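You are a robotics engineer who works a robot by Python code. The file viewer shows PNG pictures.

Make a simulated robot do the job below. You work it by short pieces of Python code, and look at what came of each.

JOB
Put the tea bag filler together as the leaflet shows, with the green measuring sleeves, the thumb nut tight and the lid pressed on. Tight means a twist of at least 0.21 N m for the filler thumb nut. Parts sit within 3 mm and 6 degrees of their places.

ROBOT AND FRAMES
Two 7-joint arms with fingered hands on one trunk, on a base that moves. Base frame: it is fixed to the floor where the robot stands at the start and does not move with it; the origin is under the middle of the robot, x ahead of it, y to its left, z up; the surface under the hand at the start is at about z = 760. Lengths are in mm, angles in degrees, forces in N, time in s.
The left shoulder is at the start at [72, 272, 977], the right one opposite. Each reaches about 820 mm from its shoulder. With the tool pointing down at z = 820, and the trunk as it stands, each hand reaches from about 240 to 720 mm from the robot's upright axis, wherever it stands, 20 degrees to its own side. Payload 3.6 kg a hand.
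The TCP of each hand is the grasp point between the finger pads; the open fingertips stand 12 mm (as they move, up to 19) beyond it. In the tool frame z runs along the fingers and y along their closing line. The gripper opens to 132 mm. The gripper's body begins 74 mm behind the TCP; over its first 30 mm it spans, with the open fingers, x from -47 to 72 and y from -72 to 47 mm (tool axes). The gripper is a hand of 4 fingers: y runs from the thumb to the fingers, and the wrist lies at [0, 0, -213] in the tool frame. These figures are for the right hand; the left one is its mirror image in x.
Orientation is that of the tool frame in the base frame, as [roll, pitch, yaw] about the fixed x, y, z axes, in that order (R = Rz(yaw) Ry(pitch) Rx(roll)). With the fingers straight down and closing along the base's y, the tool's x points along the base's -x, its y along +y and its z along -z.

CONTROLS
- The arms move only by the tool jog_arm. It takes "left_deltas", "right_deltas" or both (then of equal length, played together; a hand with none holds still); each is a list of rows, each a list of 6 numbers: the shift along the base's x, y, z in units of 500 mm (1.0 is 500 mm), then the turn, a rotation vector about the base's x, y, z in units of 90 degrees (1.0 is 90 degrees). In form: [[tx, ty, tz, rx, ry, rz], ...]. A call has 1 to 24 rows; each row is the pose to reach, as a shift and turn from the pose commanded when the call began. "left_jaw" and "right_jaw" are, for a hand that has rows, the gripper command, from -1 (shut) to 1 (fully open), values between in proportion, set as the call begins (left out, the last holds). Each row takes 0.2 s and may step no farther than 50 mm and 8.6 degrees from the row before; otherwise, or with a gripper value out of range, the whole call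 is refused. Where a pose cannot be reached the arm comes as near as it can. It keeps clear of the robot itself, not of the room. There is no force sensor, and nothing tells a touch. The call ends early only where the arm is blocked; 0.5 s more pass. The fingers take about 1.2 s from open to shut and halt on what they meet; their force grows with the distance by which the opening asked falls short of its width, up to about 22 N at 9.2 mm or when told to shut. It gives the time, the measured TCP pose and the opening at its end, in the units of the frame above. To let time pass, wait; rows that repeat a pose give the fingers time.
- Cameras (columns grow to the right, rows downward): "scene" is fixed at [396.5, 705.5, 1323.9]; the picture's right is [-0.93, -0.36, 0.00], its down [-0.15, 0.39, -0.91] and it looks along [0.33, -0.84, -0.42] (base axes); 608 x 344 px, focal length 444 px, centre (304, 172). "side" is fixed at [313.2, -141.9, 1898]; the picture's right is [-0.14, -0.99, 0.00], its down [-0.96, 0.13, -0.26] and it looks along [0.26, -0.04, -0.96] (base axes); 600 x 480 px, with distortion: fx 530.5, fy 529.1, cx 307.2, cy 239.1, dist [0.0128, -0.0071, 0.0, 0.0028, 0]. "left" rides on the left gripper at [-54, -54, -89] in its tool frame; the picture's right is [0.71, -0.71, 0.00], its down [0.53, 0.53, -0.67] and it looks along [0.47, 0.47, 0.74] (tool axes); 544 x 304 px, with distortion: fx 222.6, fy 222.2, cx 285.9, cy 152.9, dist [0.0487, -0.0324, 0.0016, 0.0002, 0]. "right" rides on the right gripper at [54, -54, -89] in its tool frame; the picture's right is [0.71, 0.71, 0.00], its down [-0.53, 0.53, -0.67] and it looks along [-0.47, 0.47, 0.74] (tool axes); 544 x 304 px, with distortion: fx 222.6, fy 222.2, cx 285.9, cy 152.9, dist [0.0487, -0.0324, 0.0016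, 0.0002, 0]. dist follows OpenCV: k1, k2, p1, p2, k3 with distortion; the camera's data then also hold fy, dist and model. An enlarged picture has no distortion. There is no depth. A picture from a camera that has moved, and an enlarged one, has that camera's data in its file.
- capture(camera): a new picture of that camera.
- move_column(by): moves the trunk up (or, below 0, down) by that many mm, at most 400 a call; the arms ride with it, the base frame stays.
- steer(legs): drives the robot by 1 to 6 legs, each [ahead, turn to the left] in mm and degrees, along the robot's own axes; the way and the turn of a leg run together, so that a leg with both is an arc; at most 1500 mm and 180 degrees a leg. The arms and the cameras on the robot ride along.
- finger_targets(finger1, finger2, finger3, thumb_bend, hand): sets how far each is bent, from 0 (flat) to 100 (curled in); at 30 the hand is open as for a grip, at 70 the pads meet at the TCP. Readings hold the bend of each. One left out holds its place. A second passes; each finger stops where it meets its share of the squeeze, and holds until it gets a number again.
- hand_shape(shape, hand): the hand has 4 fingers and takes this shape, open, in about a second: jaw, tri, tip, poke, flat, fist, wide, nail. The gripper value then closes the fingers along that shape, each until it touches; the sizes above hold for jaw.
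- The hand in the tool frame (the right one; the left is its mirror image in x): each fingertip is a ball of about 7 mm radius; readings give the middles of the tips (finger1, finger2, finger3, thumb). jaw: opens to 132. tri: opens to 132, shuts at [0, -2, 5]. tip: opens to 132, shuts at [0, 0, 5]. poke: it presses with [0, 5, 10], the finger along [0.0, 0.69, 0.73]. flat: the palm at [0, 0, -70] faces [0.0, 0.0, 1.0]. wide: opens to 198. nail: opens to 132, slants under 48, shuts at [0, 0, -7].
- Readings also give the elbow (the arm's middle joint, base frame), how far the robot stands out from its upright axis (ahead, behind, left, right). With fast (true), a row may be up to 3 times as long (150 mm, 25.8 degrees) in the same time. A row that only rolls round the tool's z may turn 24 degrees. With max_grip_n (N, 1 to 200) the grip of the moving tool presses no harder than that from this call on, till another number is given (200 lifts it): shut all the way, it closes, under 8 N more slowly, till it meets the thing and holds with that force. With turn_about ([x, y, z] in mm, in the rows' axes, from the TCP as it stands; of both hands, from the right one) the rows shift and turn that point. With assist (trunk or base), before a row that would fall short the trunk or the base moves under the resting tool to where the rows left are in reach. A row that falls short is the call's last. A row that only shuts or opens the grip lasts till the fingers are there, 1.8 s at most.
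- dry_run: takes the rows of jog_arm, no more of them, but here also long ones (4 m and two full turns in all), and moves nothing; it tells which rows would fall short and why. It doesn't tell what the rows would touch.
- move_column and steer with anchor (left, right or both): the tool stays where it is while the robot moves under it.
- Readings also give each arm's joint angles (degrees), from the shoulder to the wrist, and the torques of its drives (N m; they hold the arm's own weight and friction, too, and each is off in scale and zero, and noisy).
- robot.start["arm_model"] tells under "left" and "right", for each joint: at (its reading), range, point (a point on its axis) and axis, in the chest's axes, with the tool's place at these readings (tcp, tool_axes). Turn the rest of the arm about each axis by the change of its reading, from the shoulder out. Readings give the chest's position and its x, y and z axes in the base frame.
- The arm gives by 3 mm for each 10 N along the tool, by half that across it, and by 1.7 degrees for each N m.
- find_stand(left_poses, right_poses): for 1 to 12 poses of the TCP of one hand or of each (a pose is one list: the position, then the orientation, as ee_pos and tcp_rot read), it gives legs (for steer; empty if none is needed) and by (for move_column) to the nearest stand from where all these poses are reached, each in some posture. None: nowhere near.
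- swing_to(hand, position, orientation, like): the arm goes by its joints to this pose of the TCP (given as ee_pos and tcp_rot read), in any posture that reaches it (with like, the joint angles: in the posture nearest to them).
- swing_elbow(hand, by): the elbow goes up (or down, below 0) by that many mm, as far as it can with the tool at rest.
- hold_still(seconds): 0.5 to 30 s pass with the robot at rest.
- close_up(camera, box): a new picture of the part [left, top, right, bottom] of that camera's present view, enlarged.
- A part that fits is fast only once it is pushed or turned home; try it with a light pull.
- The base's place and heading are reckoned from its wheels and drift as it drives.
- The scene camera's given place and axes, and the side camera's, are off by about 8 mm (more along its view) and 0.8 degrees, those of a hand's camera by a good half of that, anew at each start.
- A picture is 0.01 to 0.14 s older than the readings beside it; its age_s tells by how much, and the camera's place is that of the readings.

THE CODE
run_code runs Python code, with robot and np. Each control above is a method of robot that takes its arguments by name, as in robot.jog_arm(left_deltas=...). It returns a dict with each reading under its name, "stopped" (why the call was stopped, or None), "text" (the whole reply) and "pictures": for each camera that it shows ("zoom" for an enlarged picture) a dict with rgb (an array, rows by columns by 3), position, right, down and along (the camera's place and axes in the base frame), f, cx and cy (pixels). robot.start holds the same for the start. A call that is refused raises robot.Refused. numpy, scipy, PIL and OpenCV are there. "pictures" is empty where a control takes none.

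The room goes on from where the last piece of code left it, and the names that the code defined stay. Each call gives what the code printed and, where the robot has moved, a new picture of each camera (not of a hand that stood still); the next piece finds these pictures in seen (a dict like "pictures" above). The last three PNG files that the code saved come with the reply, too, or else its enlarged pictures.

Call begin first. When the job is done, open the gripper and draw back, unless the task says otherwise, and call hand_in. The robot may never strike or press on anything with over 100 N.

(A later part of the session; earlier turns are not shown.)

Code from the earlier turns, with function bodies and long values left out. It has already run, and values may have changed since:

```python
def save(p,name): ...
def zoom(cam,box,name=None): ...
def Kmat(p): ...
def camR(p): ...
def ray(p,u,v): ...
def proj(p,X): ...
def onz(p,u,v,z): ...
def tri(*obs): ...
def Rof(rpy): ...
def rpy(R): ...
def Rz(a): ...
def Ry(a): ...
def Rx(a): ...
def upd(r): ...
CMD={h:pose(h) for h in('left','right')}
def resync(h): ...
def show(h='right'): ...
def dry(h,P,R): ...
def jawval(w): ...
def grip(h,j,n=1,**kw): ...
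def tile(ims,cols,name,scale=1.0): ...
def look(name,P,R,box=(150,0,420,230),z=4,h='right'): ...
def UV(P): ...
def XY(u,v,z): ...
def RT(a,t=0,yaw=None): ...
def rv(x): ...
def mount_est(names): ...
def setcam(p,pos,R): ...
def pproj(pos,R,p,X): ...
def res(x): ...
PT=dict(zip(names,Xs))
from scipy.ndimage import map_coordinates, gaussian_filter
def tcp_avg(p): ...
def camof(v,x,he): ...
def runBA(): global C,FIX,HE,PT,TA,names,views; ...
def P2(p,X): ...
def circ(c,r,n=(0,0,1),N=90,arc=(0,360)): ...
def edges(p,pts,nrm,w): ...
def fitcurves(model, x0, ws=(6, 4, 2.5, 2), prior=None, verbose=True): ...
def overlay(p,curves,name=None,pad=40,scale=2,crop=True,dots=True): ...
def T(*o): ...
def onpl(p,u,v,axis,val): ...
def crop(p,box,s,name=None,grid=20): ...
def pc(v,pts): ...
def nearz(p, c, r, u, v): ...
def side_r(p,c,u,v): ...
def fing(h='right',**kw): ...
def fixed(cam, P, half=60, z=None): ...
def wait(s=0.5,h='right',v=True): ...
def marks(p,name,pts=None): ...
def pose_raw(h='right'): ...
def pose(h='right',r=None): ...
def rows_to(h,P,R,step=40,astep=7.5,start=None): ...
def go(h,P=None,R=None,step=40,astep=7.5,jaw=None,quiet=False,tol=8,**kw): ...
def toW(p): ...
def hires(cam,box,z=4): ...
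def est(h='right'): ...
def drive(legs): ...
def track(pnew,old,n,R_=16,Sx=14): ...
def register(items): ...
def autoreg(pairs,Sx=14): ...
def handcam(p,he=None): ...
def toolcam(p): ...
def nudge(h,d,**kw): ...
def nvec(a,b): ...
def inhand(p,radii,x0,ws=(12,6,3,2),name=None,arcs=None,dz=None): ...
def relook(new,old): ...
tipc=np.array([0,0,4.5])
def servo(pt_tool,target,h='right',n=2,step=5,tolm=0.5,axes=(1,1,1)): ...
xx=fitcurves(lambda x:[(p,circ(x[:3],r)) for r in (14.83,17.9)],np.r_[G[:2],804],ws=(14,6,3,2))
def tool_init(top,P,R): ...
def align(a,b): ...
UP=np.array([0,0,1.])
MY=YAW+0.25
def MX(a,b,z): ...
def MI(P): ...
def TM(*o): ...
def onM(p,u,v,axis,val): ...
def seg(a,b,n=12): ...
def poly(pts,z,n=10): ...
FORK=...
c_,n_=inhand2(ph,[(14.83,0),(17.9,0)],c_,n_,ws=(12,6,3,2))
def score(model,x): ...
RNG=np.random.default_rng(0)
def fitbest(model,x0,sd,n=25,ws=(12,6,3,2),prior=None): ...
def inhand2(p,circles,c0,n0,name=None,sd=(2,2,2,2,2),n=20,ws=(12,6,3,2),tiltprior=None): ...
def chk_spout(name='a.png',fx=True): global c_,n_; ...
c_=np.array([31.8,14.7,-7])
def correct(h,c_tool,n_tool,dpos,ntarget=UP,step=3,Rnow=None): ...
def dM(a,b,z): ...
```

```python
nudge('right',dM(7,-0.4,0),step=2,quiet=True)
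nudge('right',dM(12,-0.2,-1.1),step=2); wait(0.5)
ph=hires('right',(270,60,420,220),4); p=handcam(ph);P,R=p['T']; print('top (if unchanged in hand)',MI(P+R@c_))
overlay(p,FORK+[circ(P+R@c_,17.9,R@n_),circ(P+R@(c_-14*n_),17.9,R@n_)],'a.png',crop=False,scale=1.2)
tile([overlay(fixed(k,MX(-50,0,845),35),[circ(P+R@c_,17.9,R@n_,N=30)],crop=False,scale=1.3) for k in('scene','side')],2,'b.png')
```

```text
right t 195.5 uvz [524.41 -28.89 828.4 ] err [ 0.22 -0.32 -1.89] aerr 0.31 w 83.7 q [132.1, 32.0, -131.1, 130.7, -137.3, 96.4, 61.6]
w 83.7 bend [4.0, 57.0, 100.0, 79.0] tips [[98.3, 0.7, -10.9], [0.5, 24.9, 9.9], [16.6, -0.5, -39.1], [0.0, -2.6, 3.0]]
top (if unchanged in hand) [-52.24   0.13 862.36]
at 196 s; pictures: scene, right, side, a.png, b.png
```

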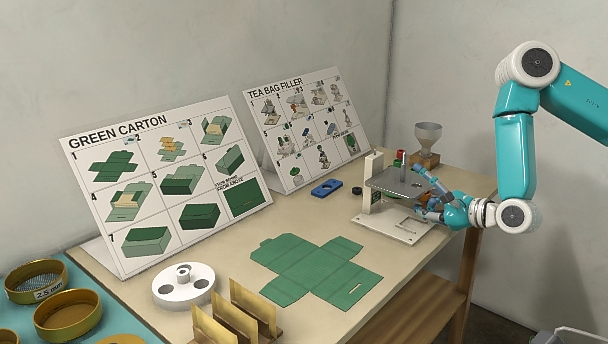

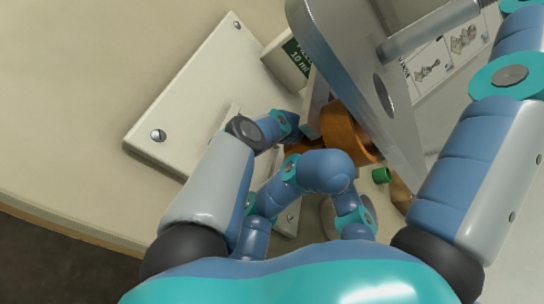

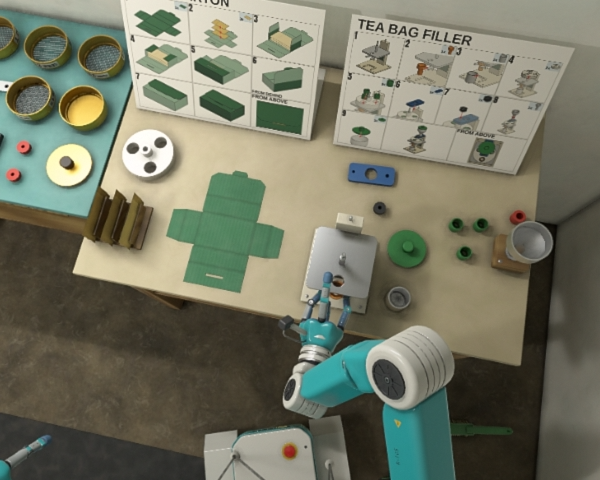

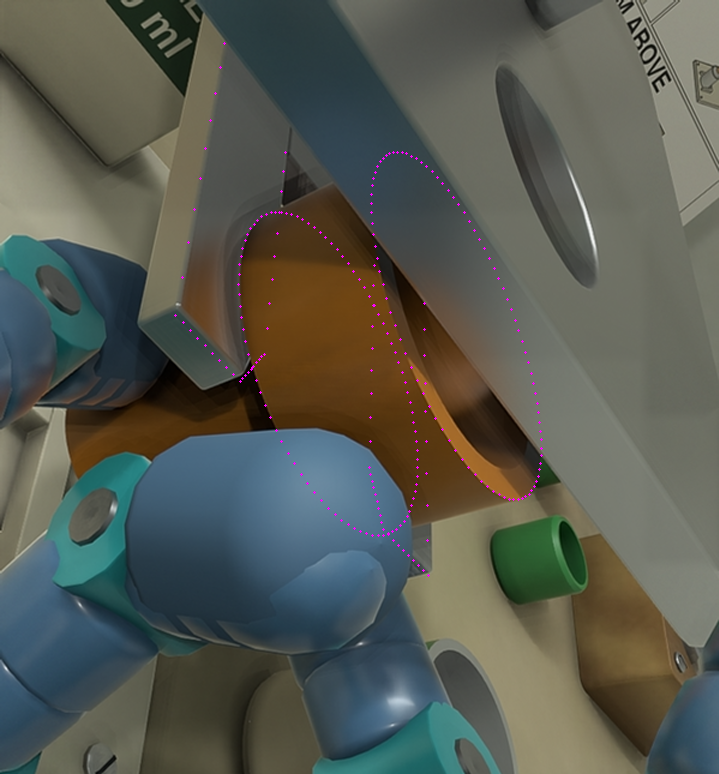

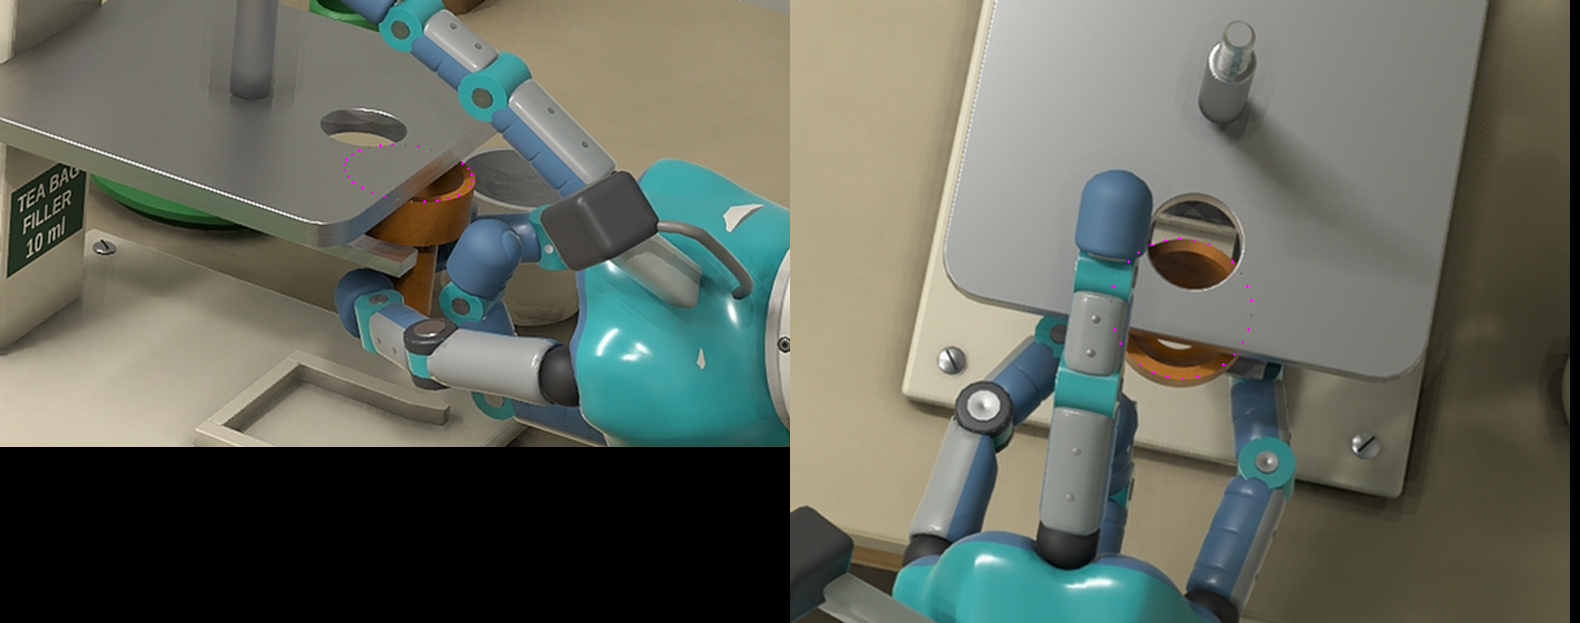

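```python
nudge('right',dM(15.3,-0.1,-0.3),step=2); wait(0.5)
def look_spout():
    ph=hires('right',(270,60,420,220),4); p=handcam(ph);P,R=p['T']; print('top (if unchanged in hand)',MI(P+R@c_))
    overlay(p,FORK+[circ(P+R@c_,17.9,R@n_),circ(P+R@(c_-14*n_),17.9,R@n_)],'a.png',crop=False,scale=1.2)
    tg=MX(-37,0,860.5)
    tile([overlay(fixed(k,MX(-45,0,845),35),[circ(tg,17.9,N=30),circ(tg-[0,0,14],17.9,N=30)],crop=False,scale=1.3) for k in('scene','side')],2,'b.png')
look_spout()
```

```text
right t 198.1 uvz [538.32 -29.8  827.7 ] err [-1.18 -1.21 -2.29] aerr 0.26 w 84.0 q [131.6, 32.9, -132.3, 128.7, -139.0, 94.5, 60.3]
w 84.2 bend [4.0, 60.0, 100.0, 71.0] tips [[98.3, 0.7, -10.9], [0.2, 20.0, 9.0], [18.5, -0.1, -39.5], [0.3, -6.0, 3.6]]
top (if unchanged in hand) [-37.35  -1.17 860.64]
at 199 s; pictures: scene, right, side, a.png, b.png
```

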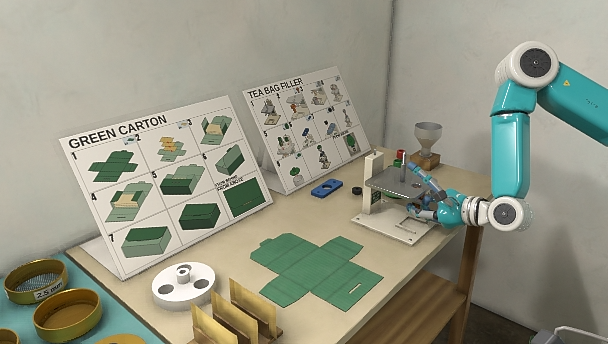

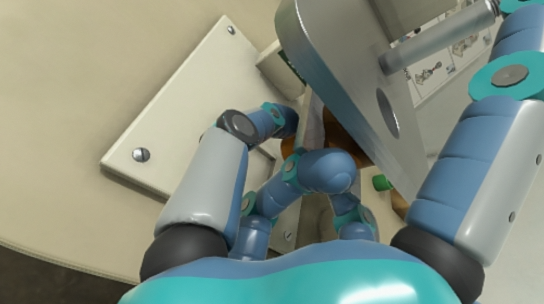

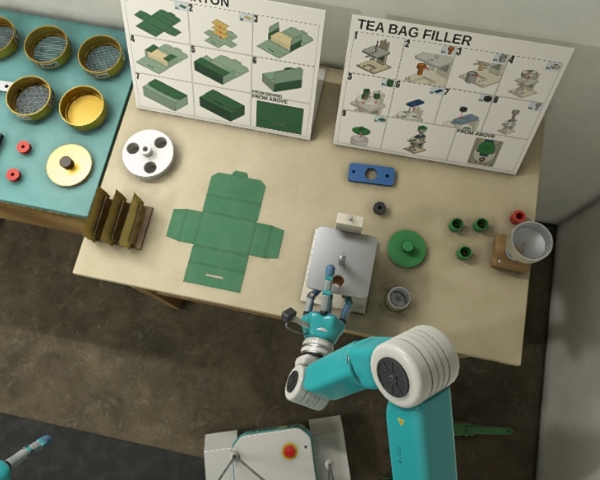

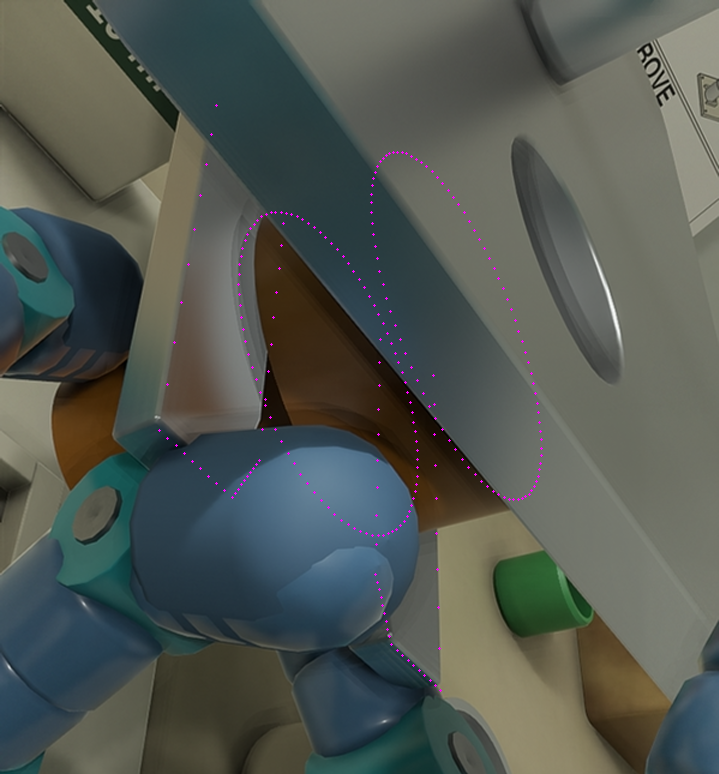

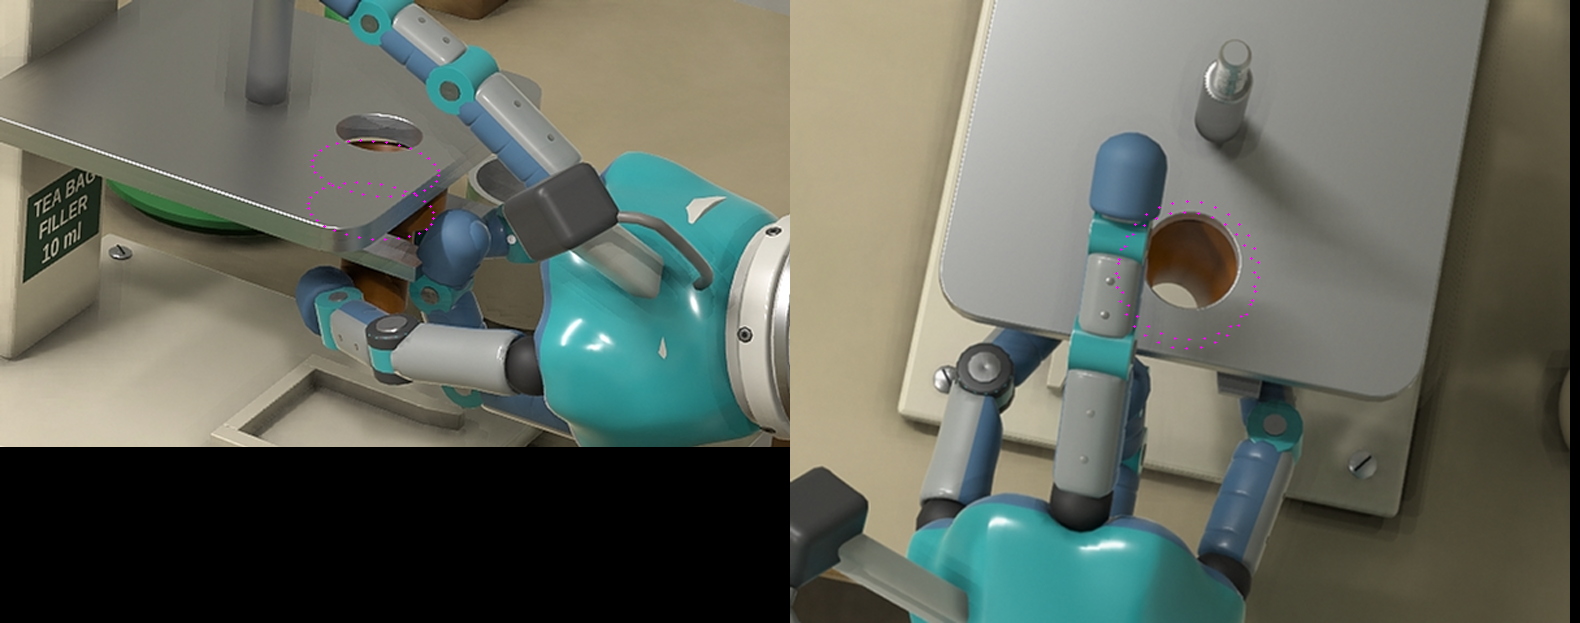

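```python
fing(finger2=52,thumb_bend=60); wait(1)
nudge('right',dM(-20,0,-2),step=4)
nudge('right',dM(-40,0,0),step=10)
def spout_seat():
    ph=hires('right',(250,0,420,150),4); p=handcam(ph)
    qs=[fixed(k,MX(-45,0,845),35) for k in('scene','side')]
    tg=MX(-37,0,860.5); cs=[circ(tg,17.9,N=40),circ(tg-[0,0,14],17.9,N=40),circ(tg-[0,0,44],10,N=30)]
    overlay(p,FORK+cs,'a.png',crop=False,scale=1.4)
    tile([overlay(q,cs,crop=False,scale=1.5) for q in qs],2,'b.png'); return p,qs
p,qs=spout_seat()
```

```text
w 86.5 bend [3.0, 55.0, 100.0, 61.0] tips [[98.3, 0.7, -10.9], [0.5, 30.5, 7.6], [17.8, -0.4, -38.3], [0.4, -22.5, 6.2]]
w 87.5 bend [3.0, 52.0, 100.0, 60.0] tips [[98.3, 0.7, -10.9], [-0.1, 34.9, 8.2], [18.3, -0.3, -38.9], [-0.2, -24.2, 6.7]]
right t 202.3 uvz [518.74 -28.14 827.4 ] err [-0.76  0.55 -0.59] aerr 0.26 w 86.8 q [131.5, 31.7, -130.6, 131.1, -137.2, 97.4, 61.9]
right t 203.5 uvz [478.29 -28.01 828.6 ] err [-1.21  0.84  0.61] aerr 0.28 w 86.8 q [132.2, 28.0, -126.7, 136.1, -131.6, 103.5, 66.6]
at 203 s; pictures: scene, right, side, a.png, b.png
```

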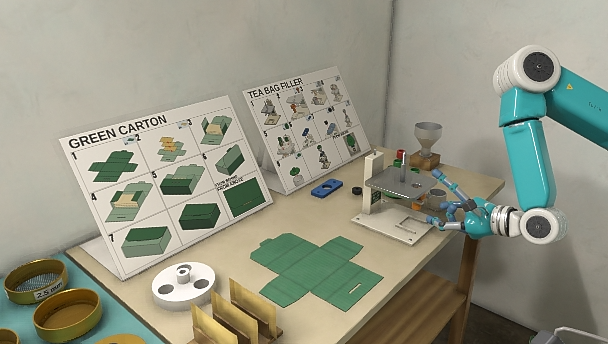

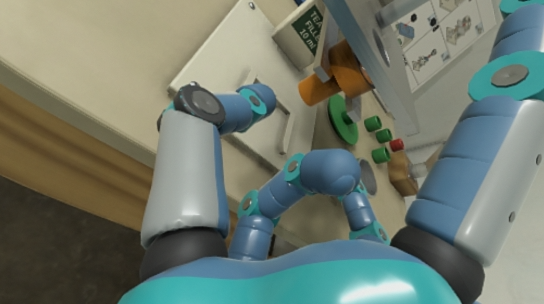

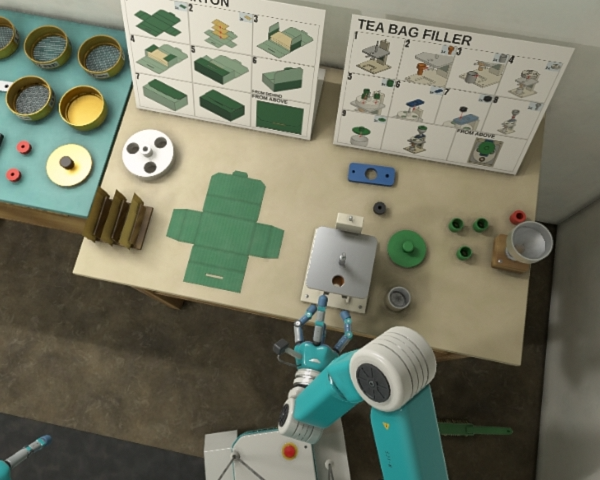

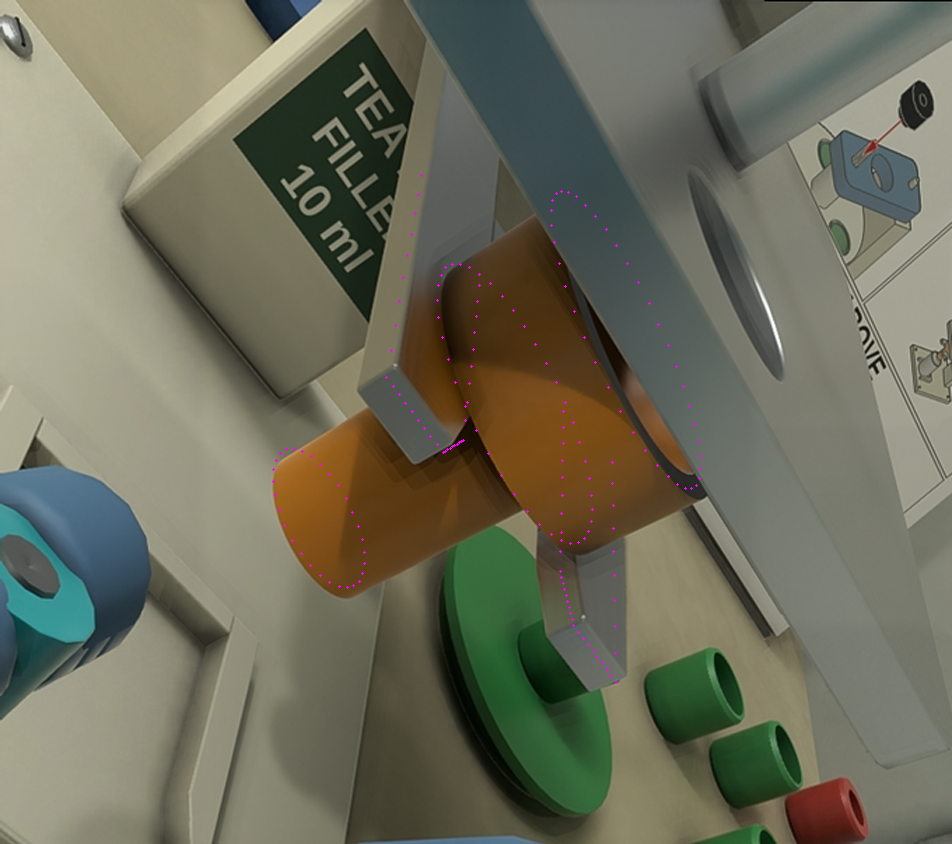

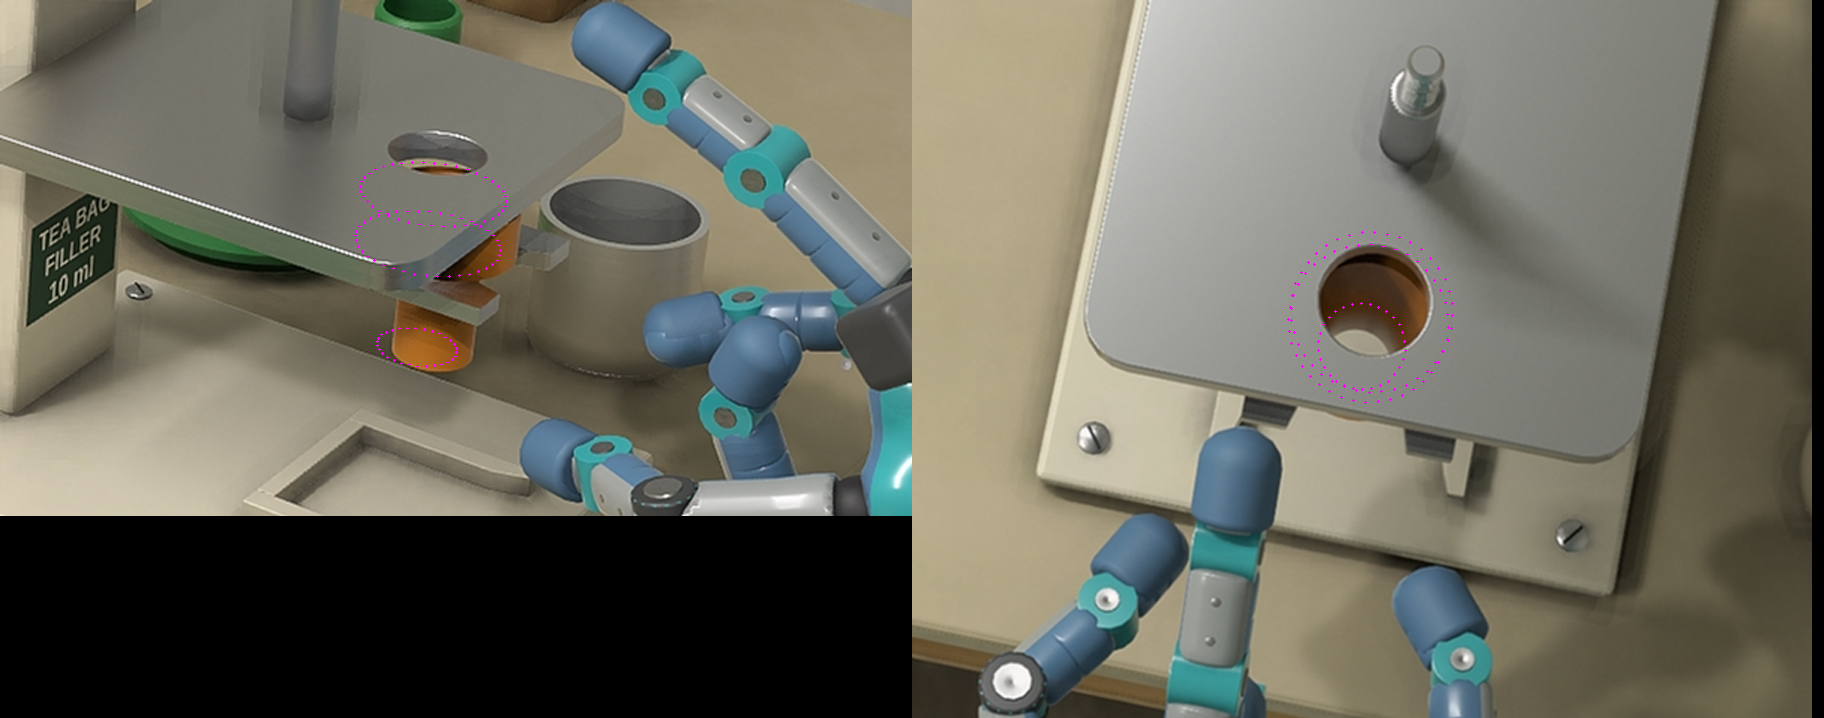

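```python
def silh(p,c,r,z0,z1,n=12,axis=UP):
    d=np.array(c)-p['position']; d=d-axis*(d@axis); D=np.linalg.norm(d); d/=D; s=np.cross(axis,d); k=r/D
    return [seg(c+axis*z0+r*(sg*np.sqrt(1-k*k)*s-k*d),c+axis*z1+r*(sg*np.sqrt(1-k*k)*s-k*d),n) for sg in(1,-1)]
def tube_a(a0):
    q=fixed('scene',MX(-40,0,835),30)
    mod=lambda x:[(q,s) for s in silh(q,MX(x[0],0,0),9.95,818,828)]
    x=fitbest(mod,[a0],[2],n=10,ws=(6,3,2)); print('tube a',x); overlay(q,[c for _,c in mod(x)],'b.png',crop=False,scale=1.5); return x[0]
a=tube_a(-41)
Rp=RT(180,75,MY)
go('right',MX(-95,0,830)-Rp@tipc,Rp,step=8,astep=3)
fing(finger2=68,thumb_bend=68); wait(1.5)
go('right',MX(-62,0,830)-Rp@tipc,Rp,step=6)
P,R=est(); print('tip',MI(P+R@tipc)); a=tube_a(a)
save(hires('right',(230,60,400,190),4),'a.png')
```

```text
score 0.58 hits 5 tube a [-41.59]
right t 204.3 uvz [477.54 -39.1  830.7 ] err [-0.82  2.01 -0.46] aerr 0.28 w 86.8 q [131.7, 30.8, -127.4, 139.3, -135.0, 104.6, 71.2]
w 84.2 bend [3.0, 57.0, 100.0, 70.0] tips [[98.3, 0.7, -10.9], [-0.1, 26.4, 9.1], [18.8, 0.2, -39.9], [-0.6, -8.6, 5.0]]
w 83.6 bend [3.0, 68.0, 100.0, 70.0] tips [[98.3, 0.7, -10.9], [0.0, 9.0, 4.1], [18.8, 0.2, -39.9], [-0.3, -5.1, 0.9]]
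right t 208.6 uvz [511.09 -40.39 830.  ] err [-0.27  0.57 -1.16] aerr 0.21 w 83.6 q [132.6, 34.0, -131.5, 135.4, -139.4, 98.6, 67.7]
tip [-61.13   0.02 828.57]
   score 0.61 hits 7 tube a [-40.92]
at 209 s; pictures: scene, right, side, b.png, a.png
```

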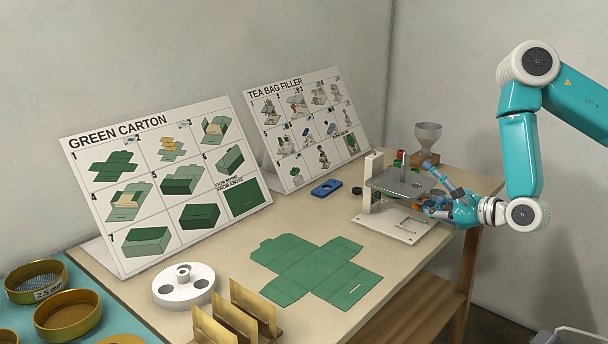

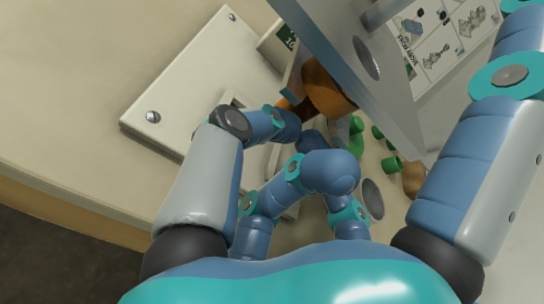

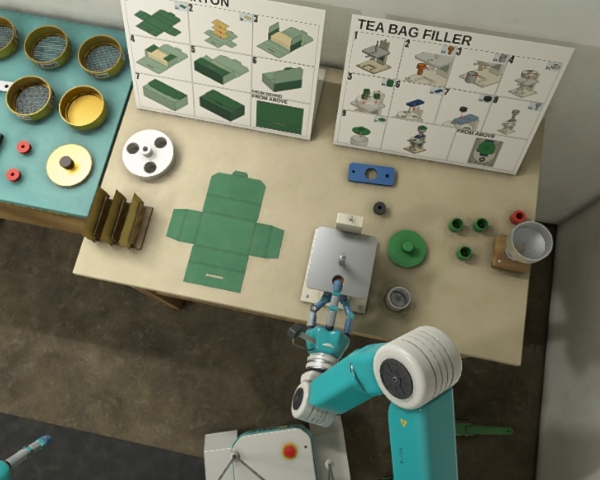

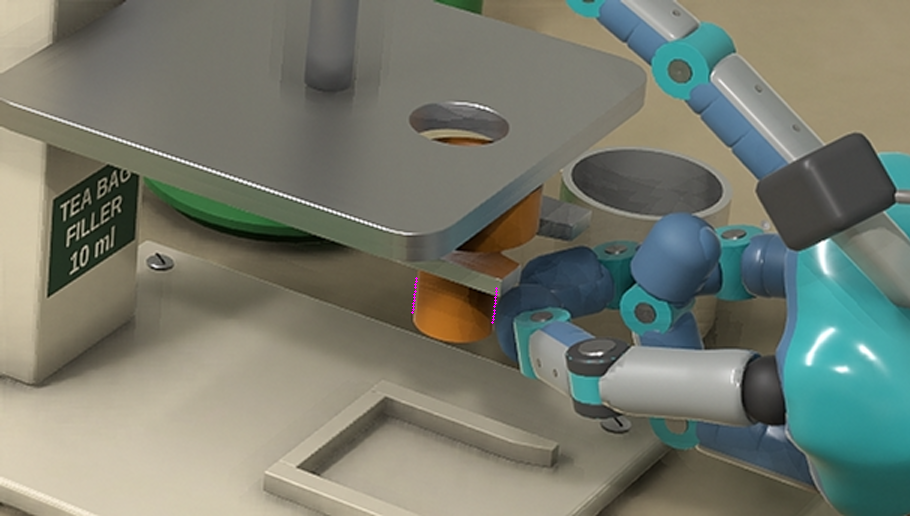

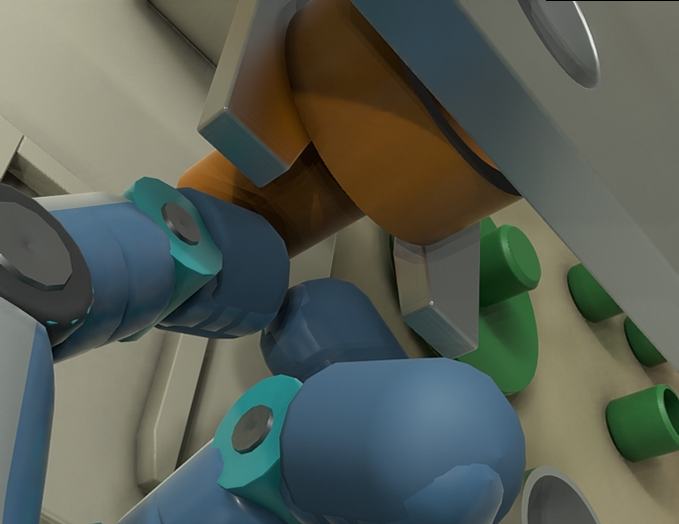

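```python
def tube_a(a0):
    q=fixed('scene',MX(-40,0,835),30)
    mod=lambda x:[(q,silh(q,MX(x[0],0,0),9.95,817.5,826)[k]) for k in (0,)]
    sides=silh(q,MX(a0,0,0),9.95,817.5,826); k=int(np.argmin([P2(q,s)[0,0] for s in sides]))
    mod=lambda x:[(q,silh(q,MX(x[0],0,0),9.95,817.5,826)[k])]
    x=fitbest(mod,[a0],[1.5],n=10,ws=(5,3,2)); print('tube a',x); overlay(q,[c for _,c in mod(x)],'b.png',crop=False,scale=1.5); return x[0]
a=tube_a(a)
for d in (4,2.5,2,2,1.5):
    nudge('right',dM(d,0,0),step=1.5,quiet=True); wait(.5,v=False)
    print('tip',MI(est()[0]+est()[1]@tipc),end=' '); a=tube_a(a)
    if a>-37.3: break
```

```text
score 0.88 hits 10 tube a [-41.01]
tip [-57.33  -0.63 828.7 ]    score 0.95 hits 8 tube a [-41.]
tip [-55.9   -0.56 829.53]    score 0.89 hits 10 tube a [-41.02]
tip [-53.49  -0.41 829.76]    score 0.81 hits 9 tube a [-39.27]
tip [-52.27   0.15 828.72]    score 0.73 hits 8 tube a [-37.84]
tip [-51.11   0.52 828.85]    score 0.74 hits 10 tube a [-36.85]
at 215 s; pictures: scene, right, side, b.png
```

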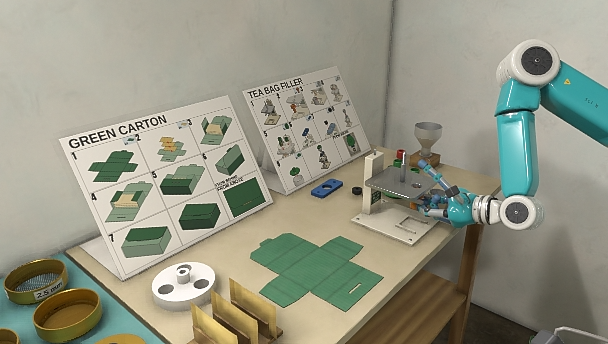

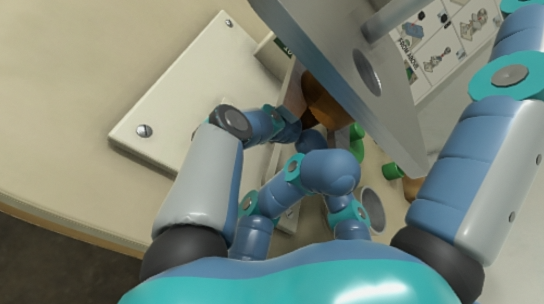

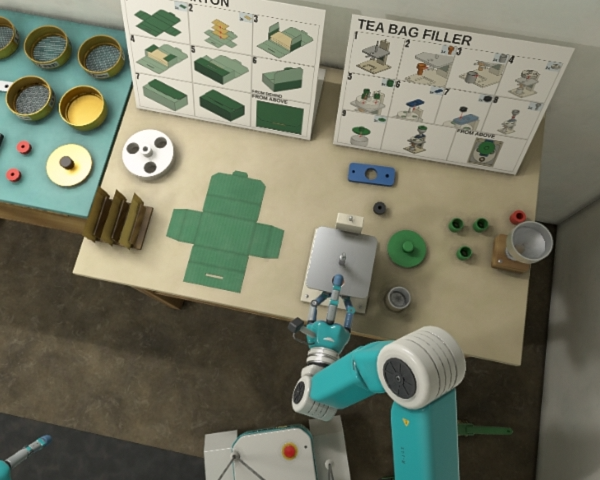

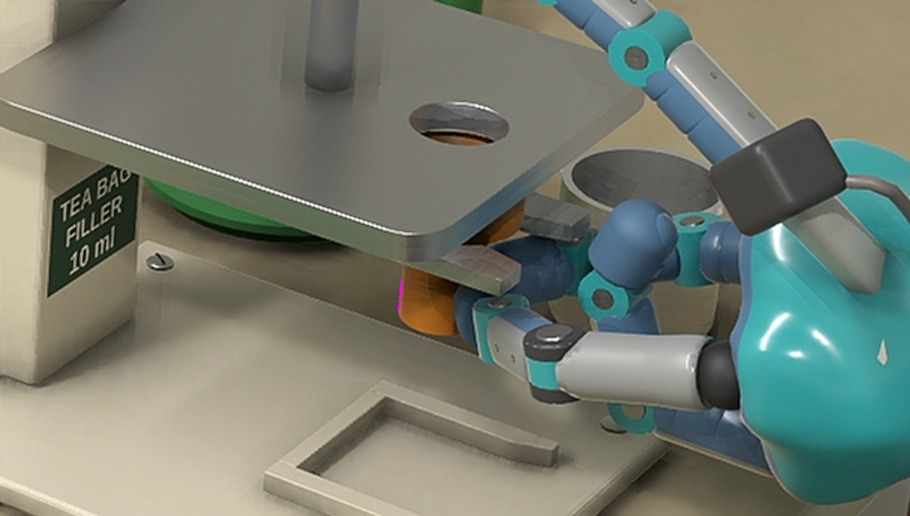

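```python
nudge('right',dM(1.0,0,0),step=1,quiet=True); wait(.5,v=False); a=tube_a(a)
nudge('right',dM(-45,0,0),step=8); a=tube_a(a)
fing(finger2=50,thumb_bend=50); wait(1,v=False)
p,qs=spout_seat()
```

```text
score 0.72 hits 10 tube a [-36.67]
right t 217.4 uvz [478.05 -41.14 830.  ] err [-1.31 -0.04 -1.16] aerr 0.31 w 83.6 q [132.2, 30.7, -128.1, 139.4, -135.1, 104.1, 71.7]
   score 0.72 hits 10 tube a [-36.61]
w 86.8 bend [3.0, 62.0, 100.0, 58.0] tips [[98.3, 0.7, -10.9], [0.0, 20.3, 5.3], [18.8, 0.2, -39.9], [-0.1, -24.9, 2.8]]
at 220 s; pictures: scene, right, side, a.png, b.png
```

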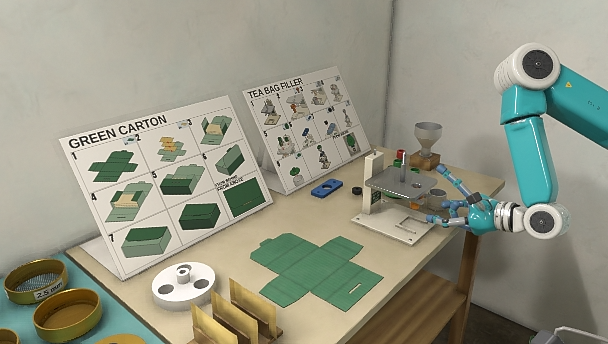

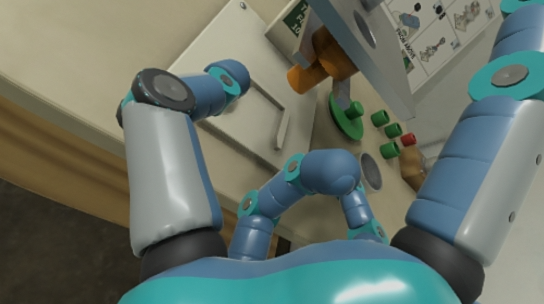

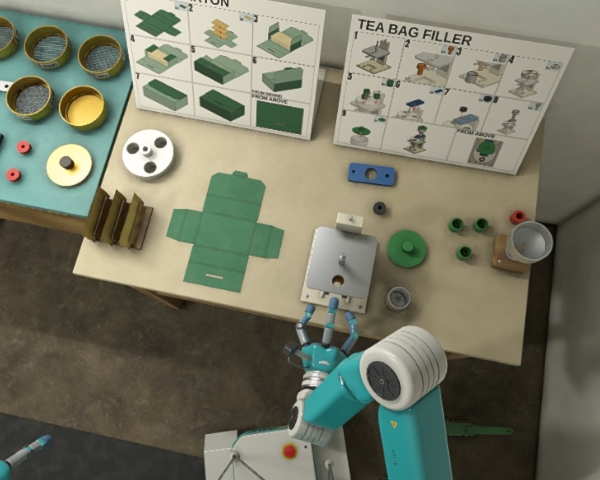

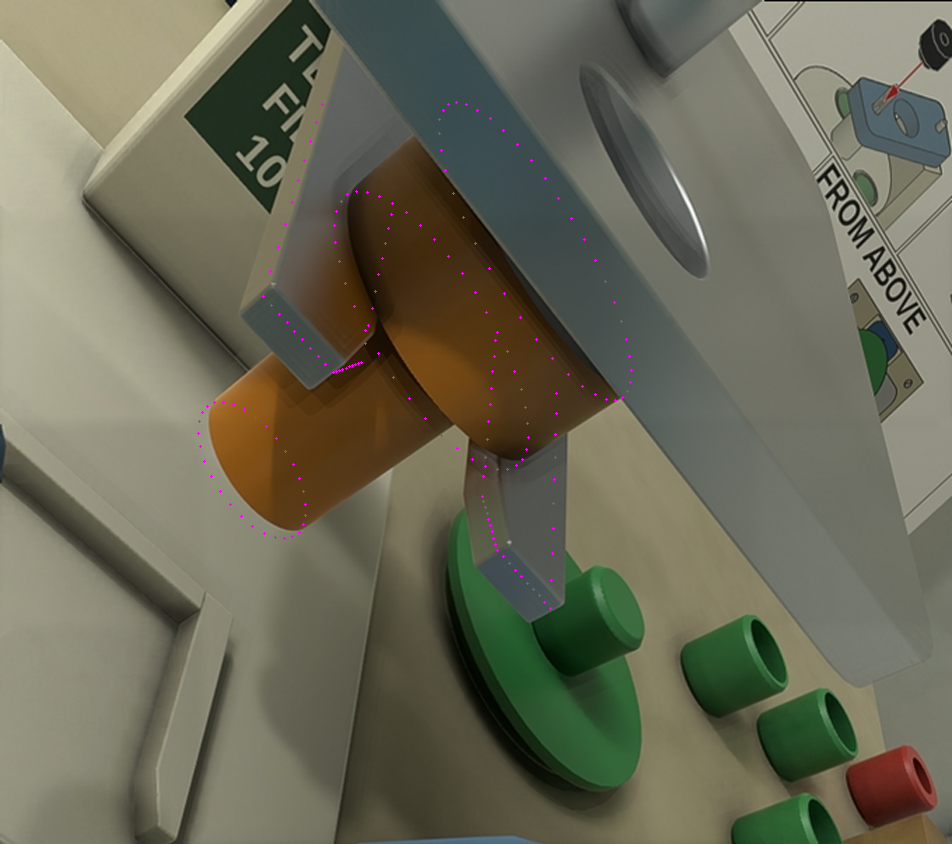

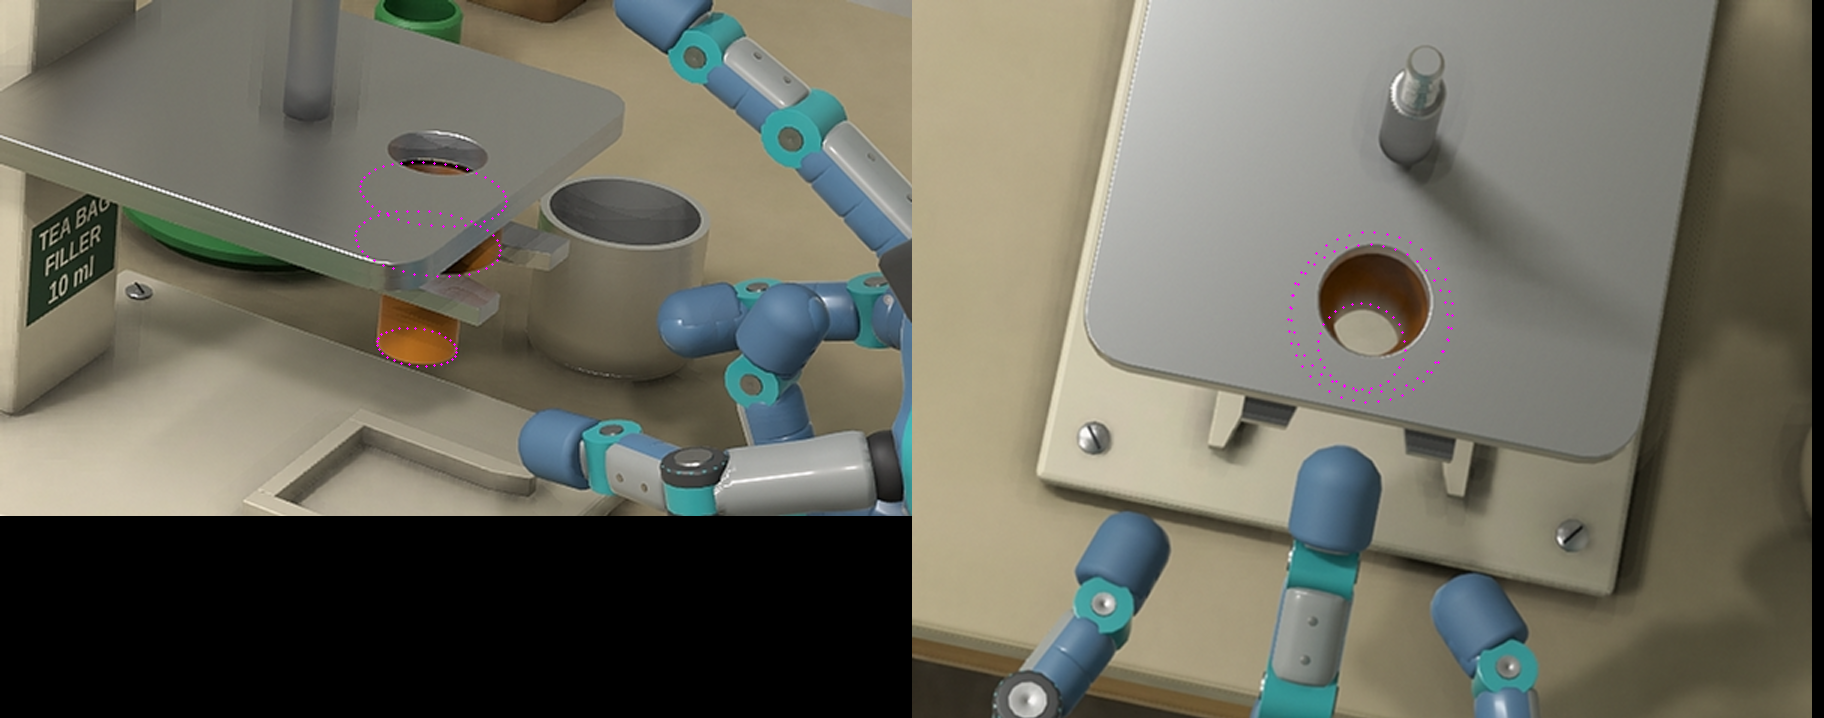

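```python
nudge('right',dM(-40,0,30),step=20)
upd(robot.hand_shape(shape='jaw',hand='right')); wait(2)
Rc=RT(315,38,MY)
go('right',XY(430,-60,930),RT(230,55))
go('right',XY(440,-120,930),Rc,jaw=jawval(85))
cup=PT['cup'].copy(); Gc=cup.copy(); Gc[2]=785; tipc=np.array([0,0,4.5])
go('right',Gc-Rc@tipc+XY(-45,0,62),Rc,step=25)
ph=hires('right',(200,40,390,200),4); p=handcam(ph)
xx=fitbest(lambda x:[(p,circ(np.r_[x[:2],802.0],r)) for r in (23,)],cup[:2],(1.5,1.5),n=8); print(UV(np.r_[xx,802]),UV(cup))
x2=fitbest(lambda x:[(p,circ(np.r_[xx,802.0],x[0]))],[20.5],(.5,),n=5,ws=(4,2)); print('inner r',x2)
overlay(p,[circ(np.r_[xx,802],23),circ(np.r_[xx,760],23)],'a.png',crop=False,scale=1)
```

```text
right t 220.8 uvz [438.34 -41.93 859.6 ] err [-1.02 -0.65 -1.56] aerr 0.32 w 91.9 q [137.6, 28.7, -121.7, 145.4, -124.8, 107.2, 75.0]
w 131.6 bend [30.0, 29.0, 30.0, 30.0] tips [[73.1, 0.4, 4.5], [0.6, 73.3, 5.4], [-72.4, -0.1, 5.6], [0.7, -73.1, 4.7]]
t: 225.6
left_ee_pos: [226.8, 379.1, 927.8]
left_tcp_rot: [-179.8, 0.3, -134.8]
left_width: 131.7
left_shape: jaw
left_bend: [30.0, 30.0, 30.0, 30.0]
left_fingertips: [[-72.9, -0.1, 5.6], [0.0, 74.0, 5.0], [72.9, -0.3, 5.0], [-0.1, -72.3, 4.6]]
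left_joint angles: [121.3, 120.0, -77.3, 138.4, -54.2, 
right t 225.6 pos [395.2, -187.4, 876.7] rot [150.7, -66.2, 13.4] w 131.6 q [172.0, 9.0, -141.7, 146.0, -119.5, 61.1, 78.3] elb [118.5, -123.7, 1240.5]
Traceback (most recent call last):
  File "code52", line 5, in <module>
    go('right',XY(430,-60,930),RT(230,55))
    ~~^^^^^^^^^^^^^^^^^^^^^^^^^^^^^^^^^^^^
  File "code27", line 25, in go
    print(r['text'][:300]); show(h); resync(h); raise RuntimeError('move fell short %s %.1f'%(e,ea))
                                                ^^^^^^^^^^^^^^^^^^^^^^^^^^^^^^^^^^^^^^^^^^^^^^^^^^^^
RuntimeError: move fell short [  9.91  12.24 -53.3 ] 39.8
at 226 s; pictures: scene, right, side
```

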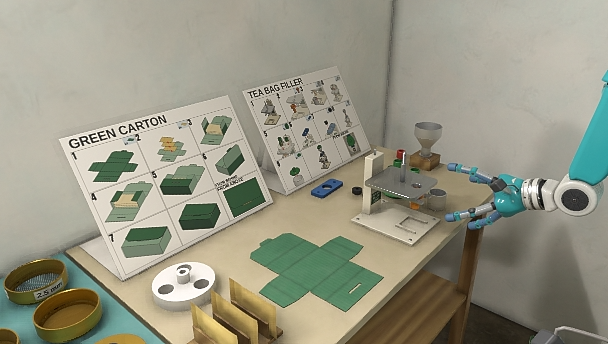

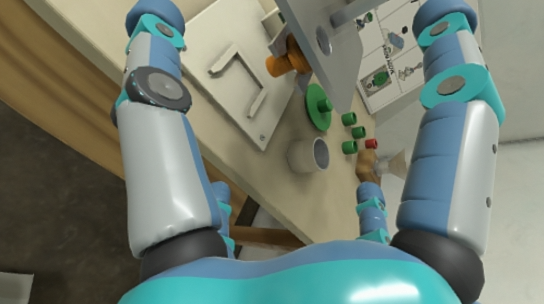

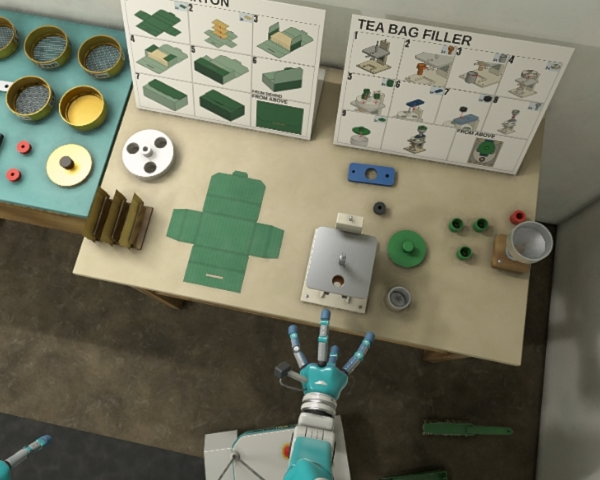

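```python
grip('right',jawval(85))
print(dry('right',XY(440,-40,900),RT(190,38))[:150])
go('right',XY(440,-40,900),RT(190,38))
print(dry('right',XY(450,-100,920),Rc)[:150])
go('right',XY(450,-100,920),Rc)
cup=PT['cup'].copy(); Gc=cup.copy(); Gc[2]=785; tipc=np.array([0,0,4.5])
go('right',Gc-Rc@tipc+XY(-45,0,62),Rc,step=25)
ph=hires('right',(200,40,390,200),4); p=handcam(ph)
xx=fitbest(lambda x:[(p,circ(np.r_[x[:2],802.0],r)) for r in (23,)],cup[:2],(1.5,1.5),n=8); print(UV(np.r_[xx,802]),UV(cup))
x2=fitbest(lambda x:[(p,circ(np.r_[xx,802.0],x[0]))],[20.5],(.5,),n=5,ws=(4,2)); print('inner r',x2)
overlay(p,[circ(np.r_[xx,802],23),circ(np.r_[xx,760],23)],'a.png',crop=False,scale=1)
```

```text
right width 85.9 bend [44.0, 44.0, 44.0, 45.0] tips [[49.3, 0.3, 5.5], [-0.3, 48.1, 6.1], [-48.1, 0.3, 4.5], [0.3, -50.3, 5.9]]
every row is in reach
right fingertips at the last pose, as now bent (base frame): [[445.0, -190.0, 926.0], [398.0, -233.0, 900.0], [369.0, -181.0, 86
right t 230.2 uvz [441.75 -38.39 900.7 ] err [1.75 1.61 0.7 ] aerr 0.80 w 85.9 q [168.7, 44.7, -136.6, 133.1, -86.6, 50.2, 20.4]
every row is in reach
right fingertips at the last pose, as now bent (base frame): [[381.0, -203.0, 895.0], [434.0, -222.0, 936.0], [411.0, -287.0, 93
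right t 234.1 uvz [ 452.46 -100.47  917.7 ] err [ 2.46 -0.47 -2.3 ] aerr 0.62 w 85.9 q [152.4, 72.7, -116.3, 138.9, -92.7, 74.5, -115.7]
right t 236.2 uvz [ 499.29 -171.41  849.5 ] err [ 1.18  1.23 -1.05] aerr 0.65 w 85.9 q [141.0, 87.3, -125.0, 141.7, -112.8, 70.2, -122.1]
   score 0.76 hits 4 [ 546.41 -171.54  802.  ] [ 545.88 -172.63  801.8 ]
   score 0.95 hits 5 inner r [20.56]
at 236 s; pictures: scene, right, side, a.png
```

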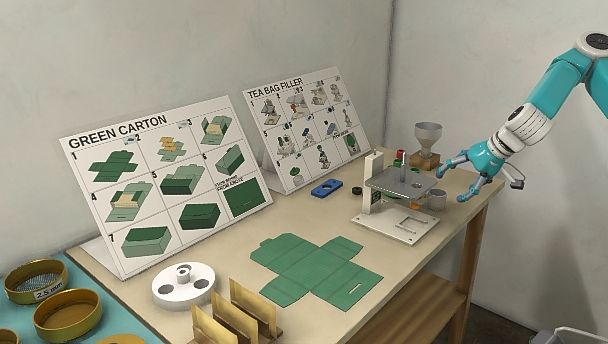

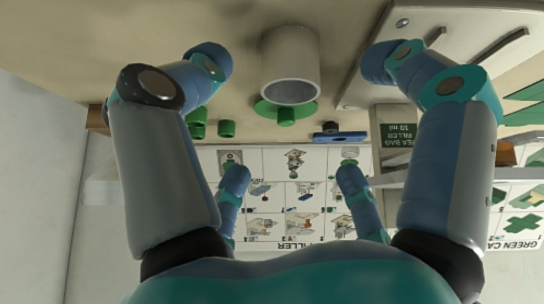

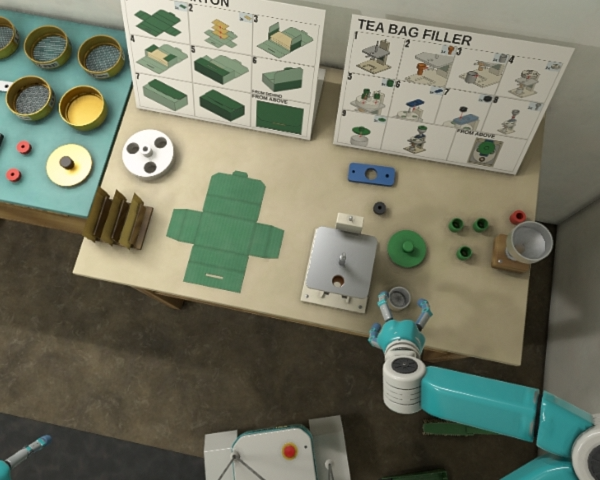

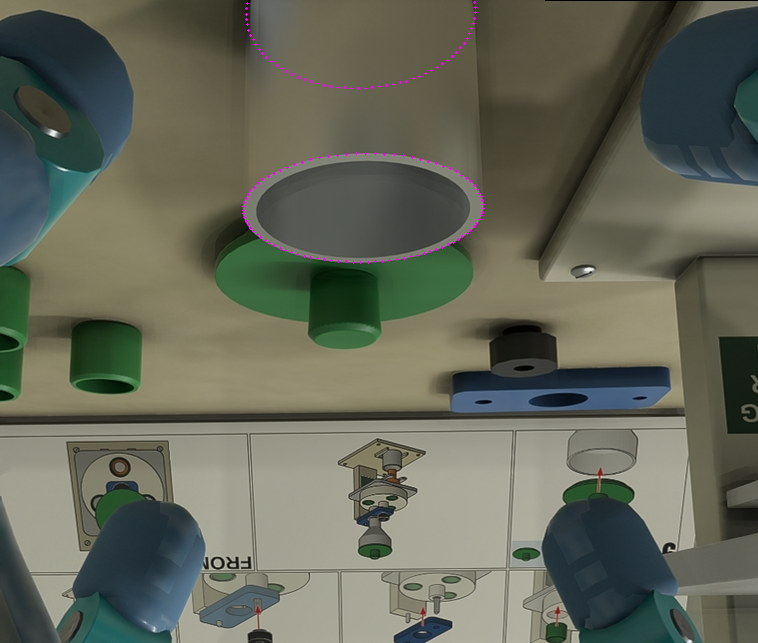

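```python
Rc=RT(315,36,MY); cup=np.r_[(xx+cup[:2])/2,802]; Gc=cup.copy(); Gc[2]=784.7
bias=XY(1,1.2,-1)
go('right',Gc-Rc@tipc-bias+[0,0,45],Rc,step=15,jaw=jawval(68)); wait(1)
go('right',Gc-Rc@tipc-bias+[0,0,6],Rc,step=10)
ph=hires('right',(215,90,375,215),4); p=handcam(ph)
x3=fitbest(lambda x:[(p,circ(x[:3],r)) for r in (23,20.56)],cup,(1.5,1.5,1),n=12); tp=p['T'][0]+p['T'][1]@tipc; print('cup rim - tip',UV(x3-tp))
overlay(p,[circ(x3,23),circ(x3-[0,0,42],23)],'a.png',crop=False,scale=1)
save(fixed('side',Gc,60),'b.png')
```

```text
right t 237.5 uvz [ 542.13 -171.97  834.4 ] err [-0.38  1.33  0.06] aerr 0.76 w 67.4 q [132.5, 86.3, -121.3, 132.7, -113.2, 65.7, -128.8]
w 67.4 bend [49.0, 50.0, 50.0, 50.0] tips [[41.1, -0.5, 5.0], [-0.1, 40.1, 7.0], [-40.3, -0.3, 5.5], [-0.2, -40.8, 4.8]]
right t 240.2 uvz [ 544.13 -172.53  794.1 ] err [ 1.63  0.76 -1.24] aerr 0.78 w 67.4 q [126.1, 83.8, -122.2, 132.7, -120.3, 63.3, -123.6]
   score 0.70 hits 7 cup rim - tip [-1.4   0.58 10.8 ]
at 240 s; pictures: scene, right, side, a.png, b.png
```

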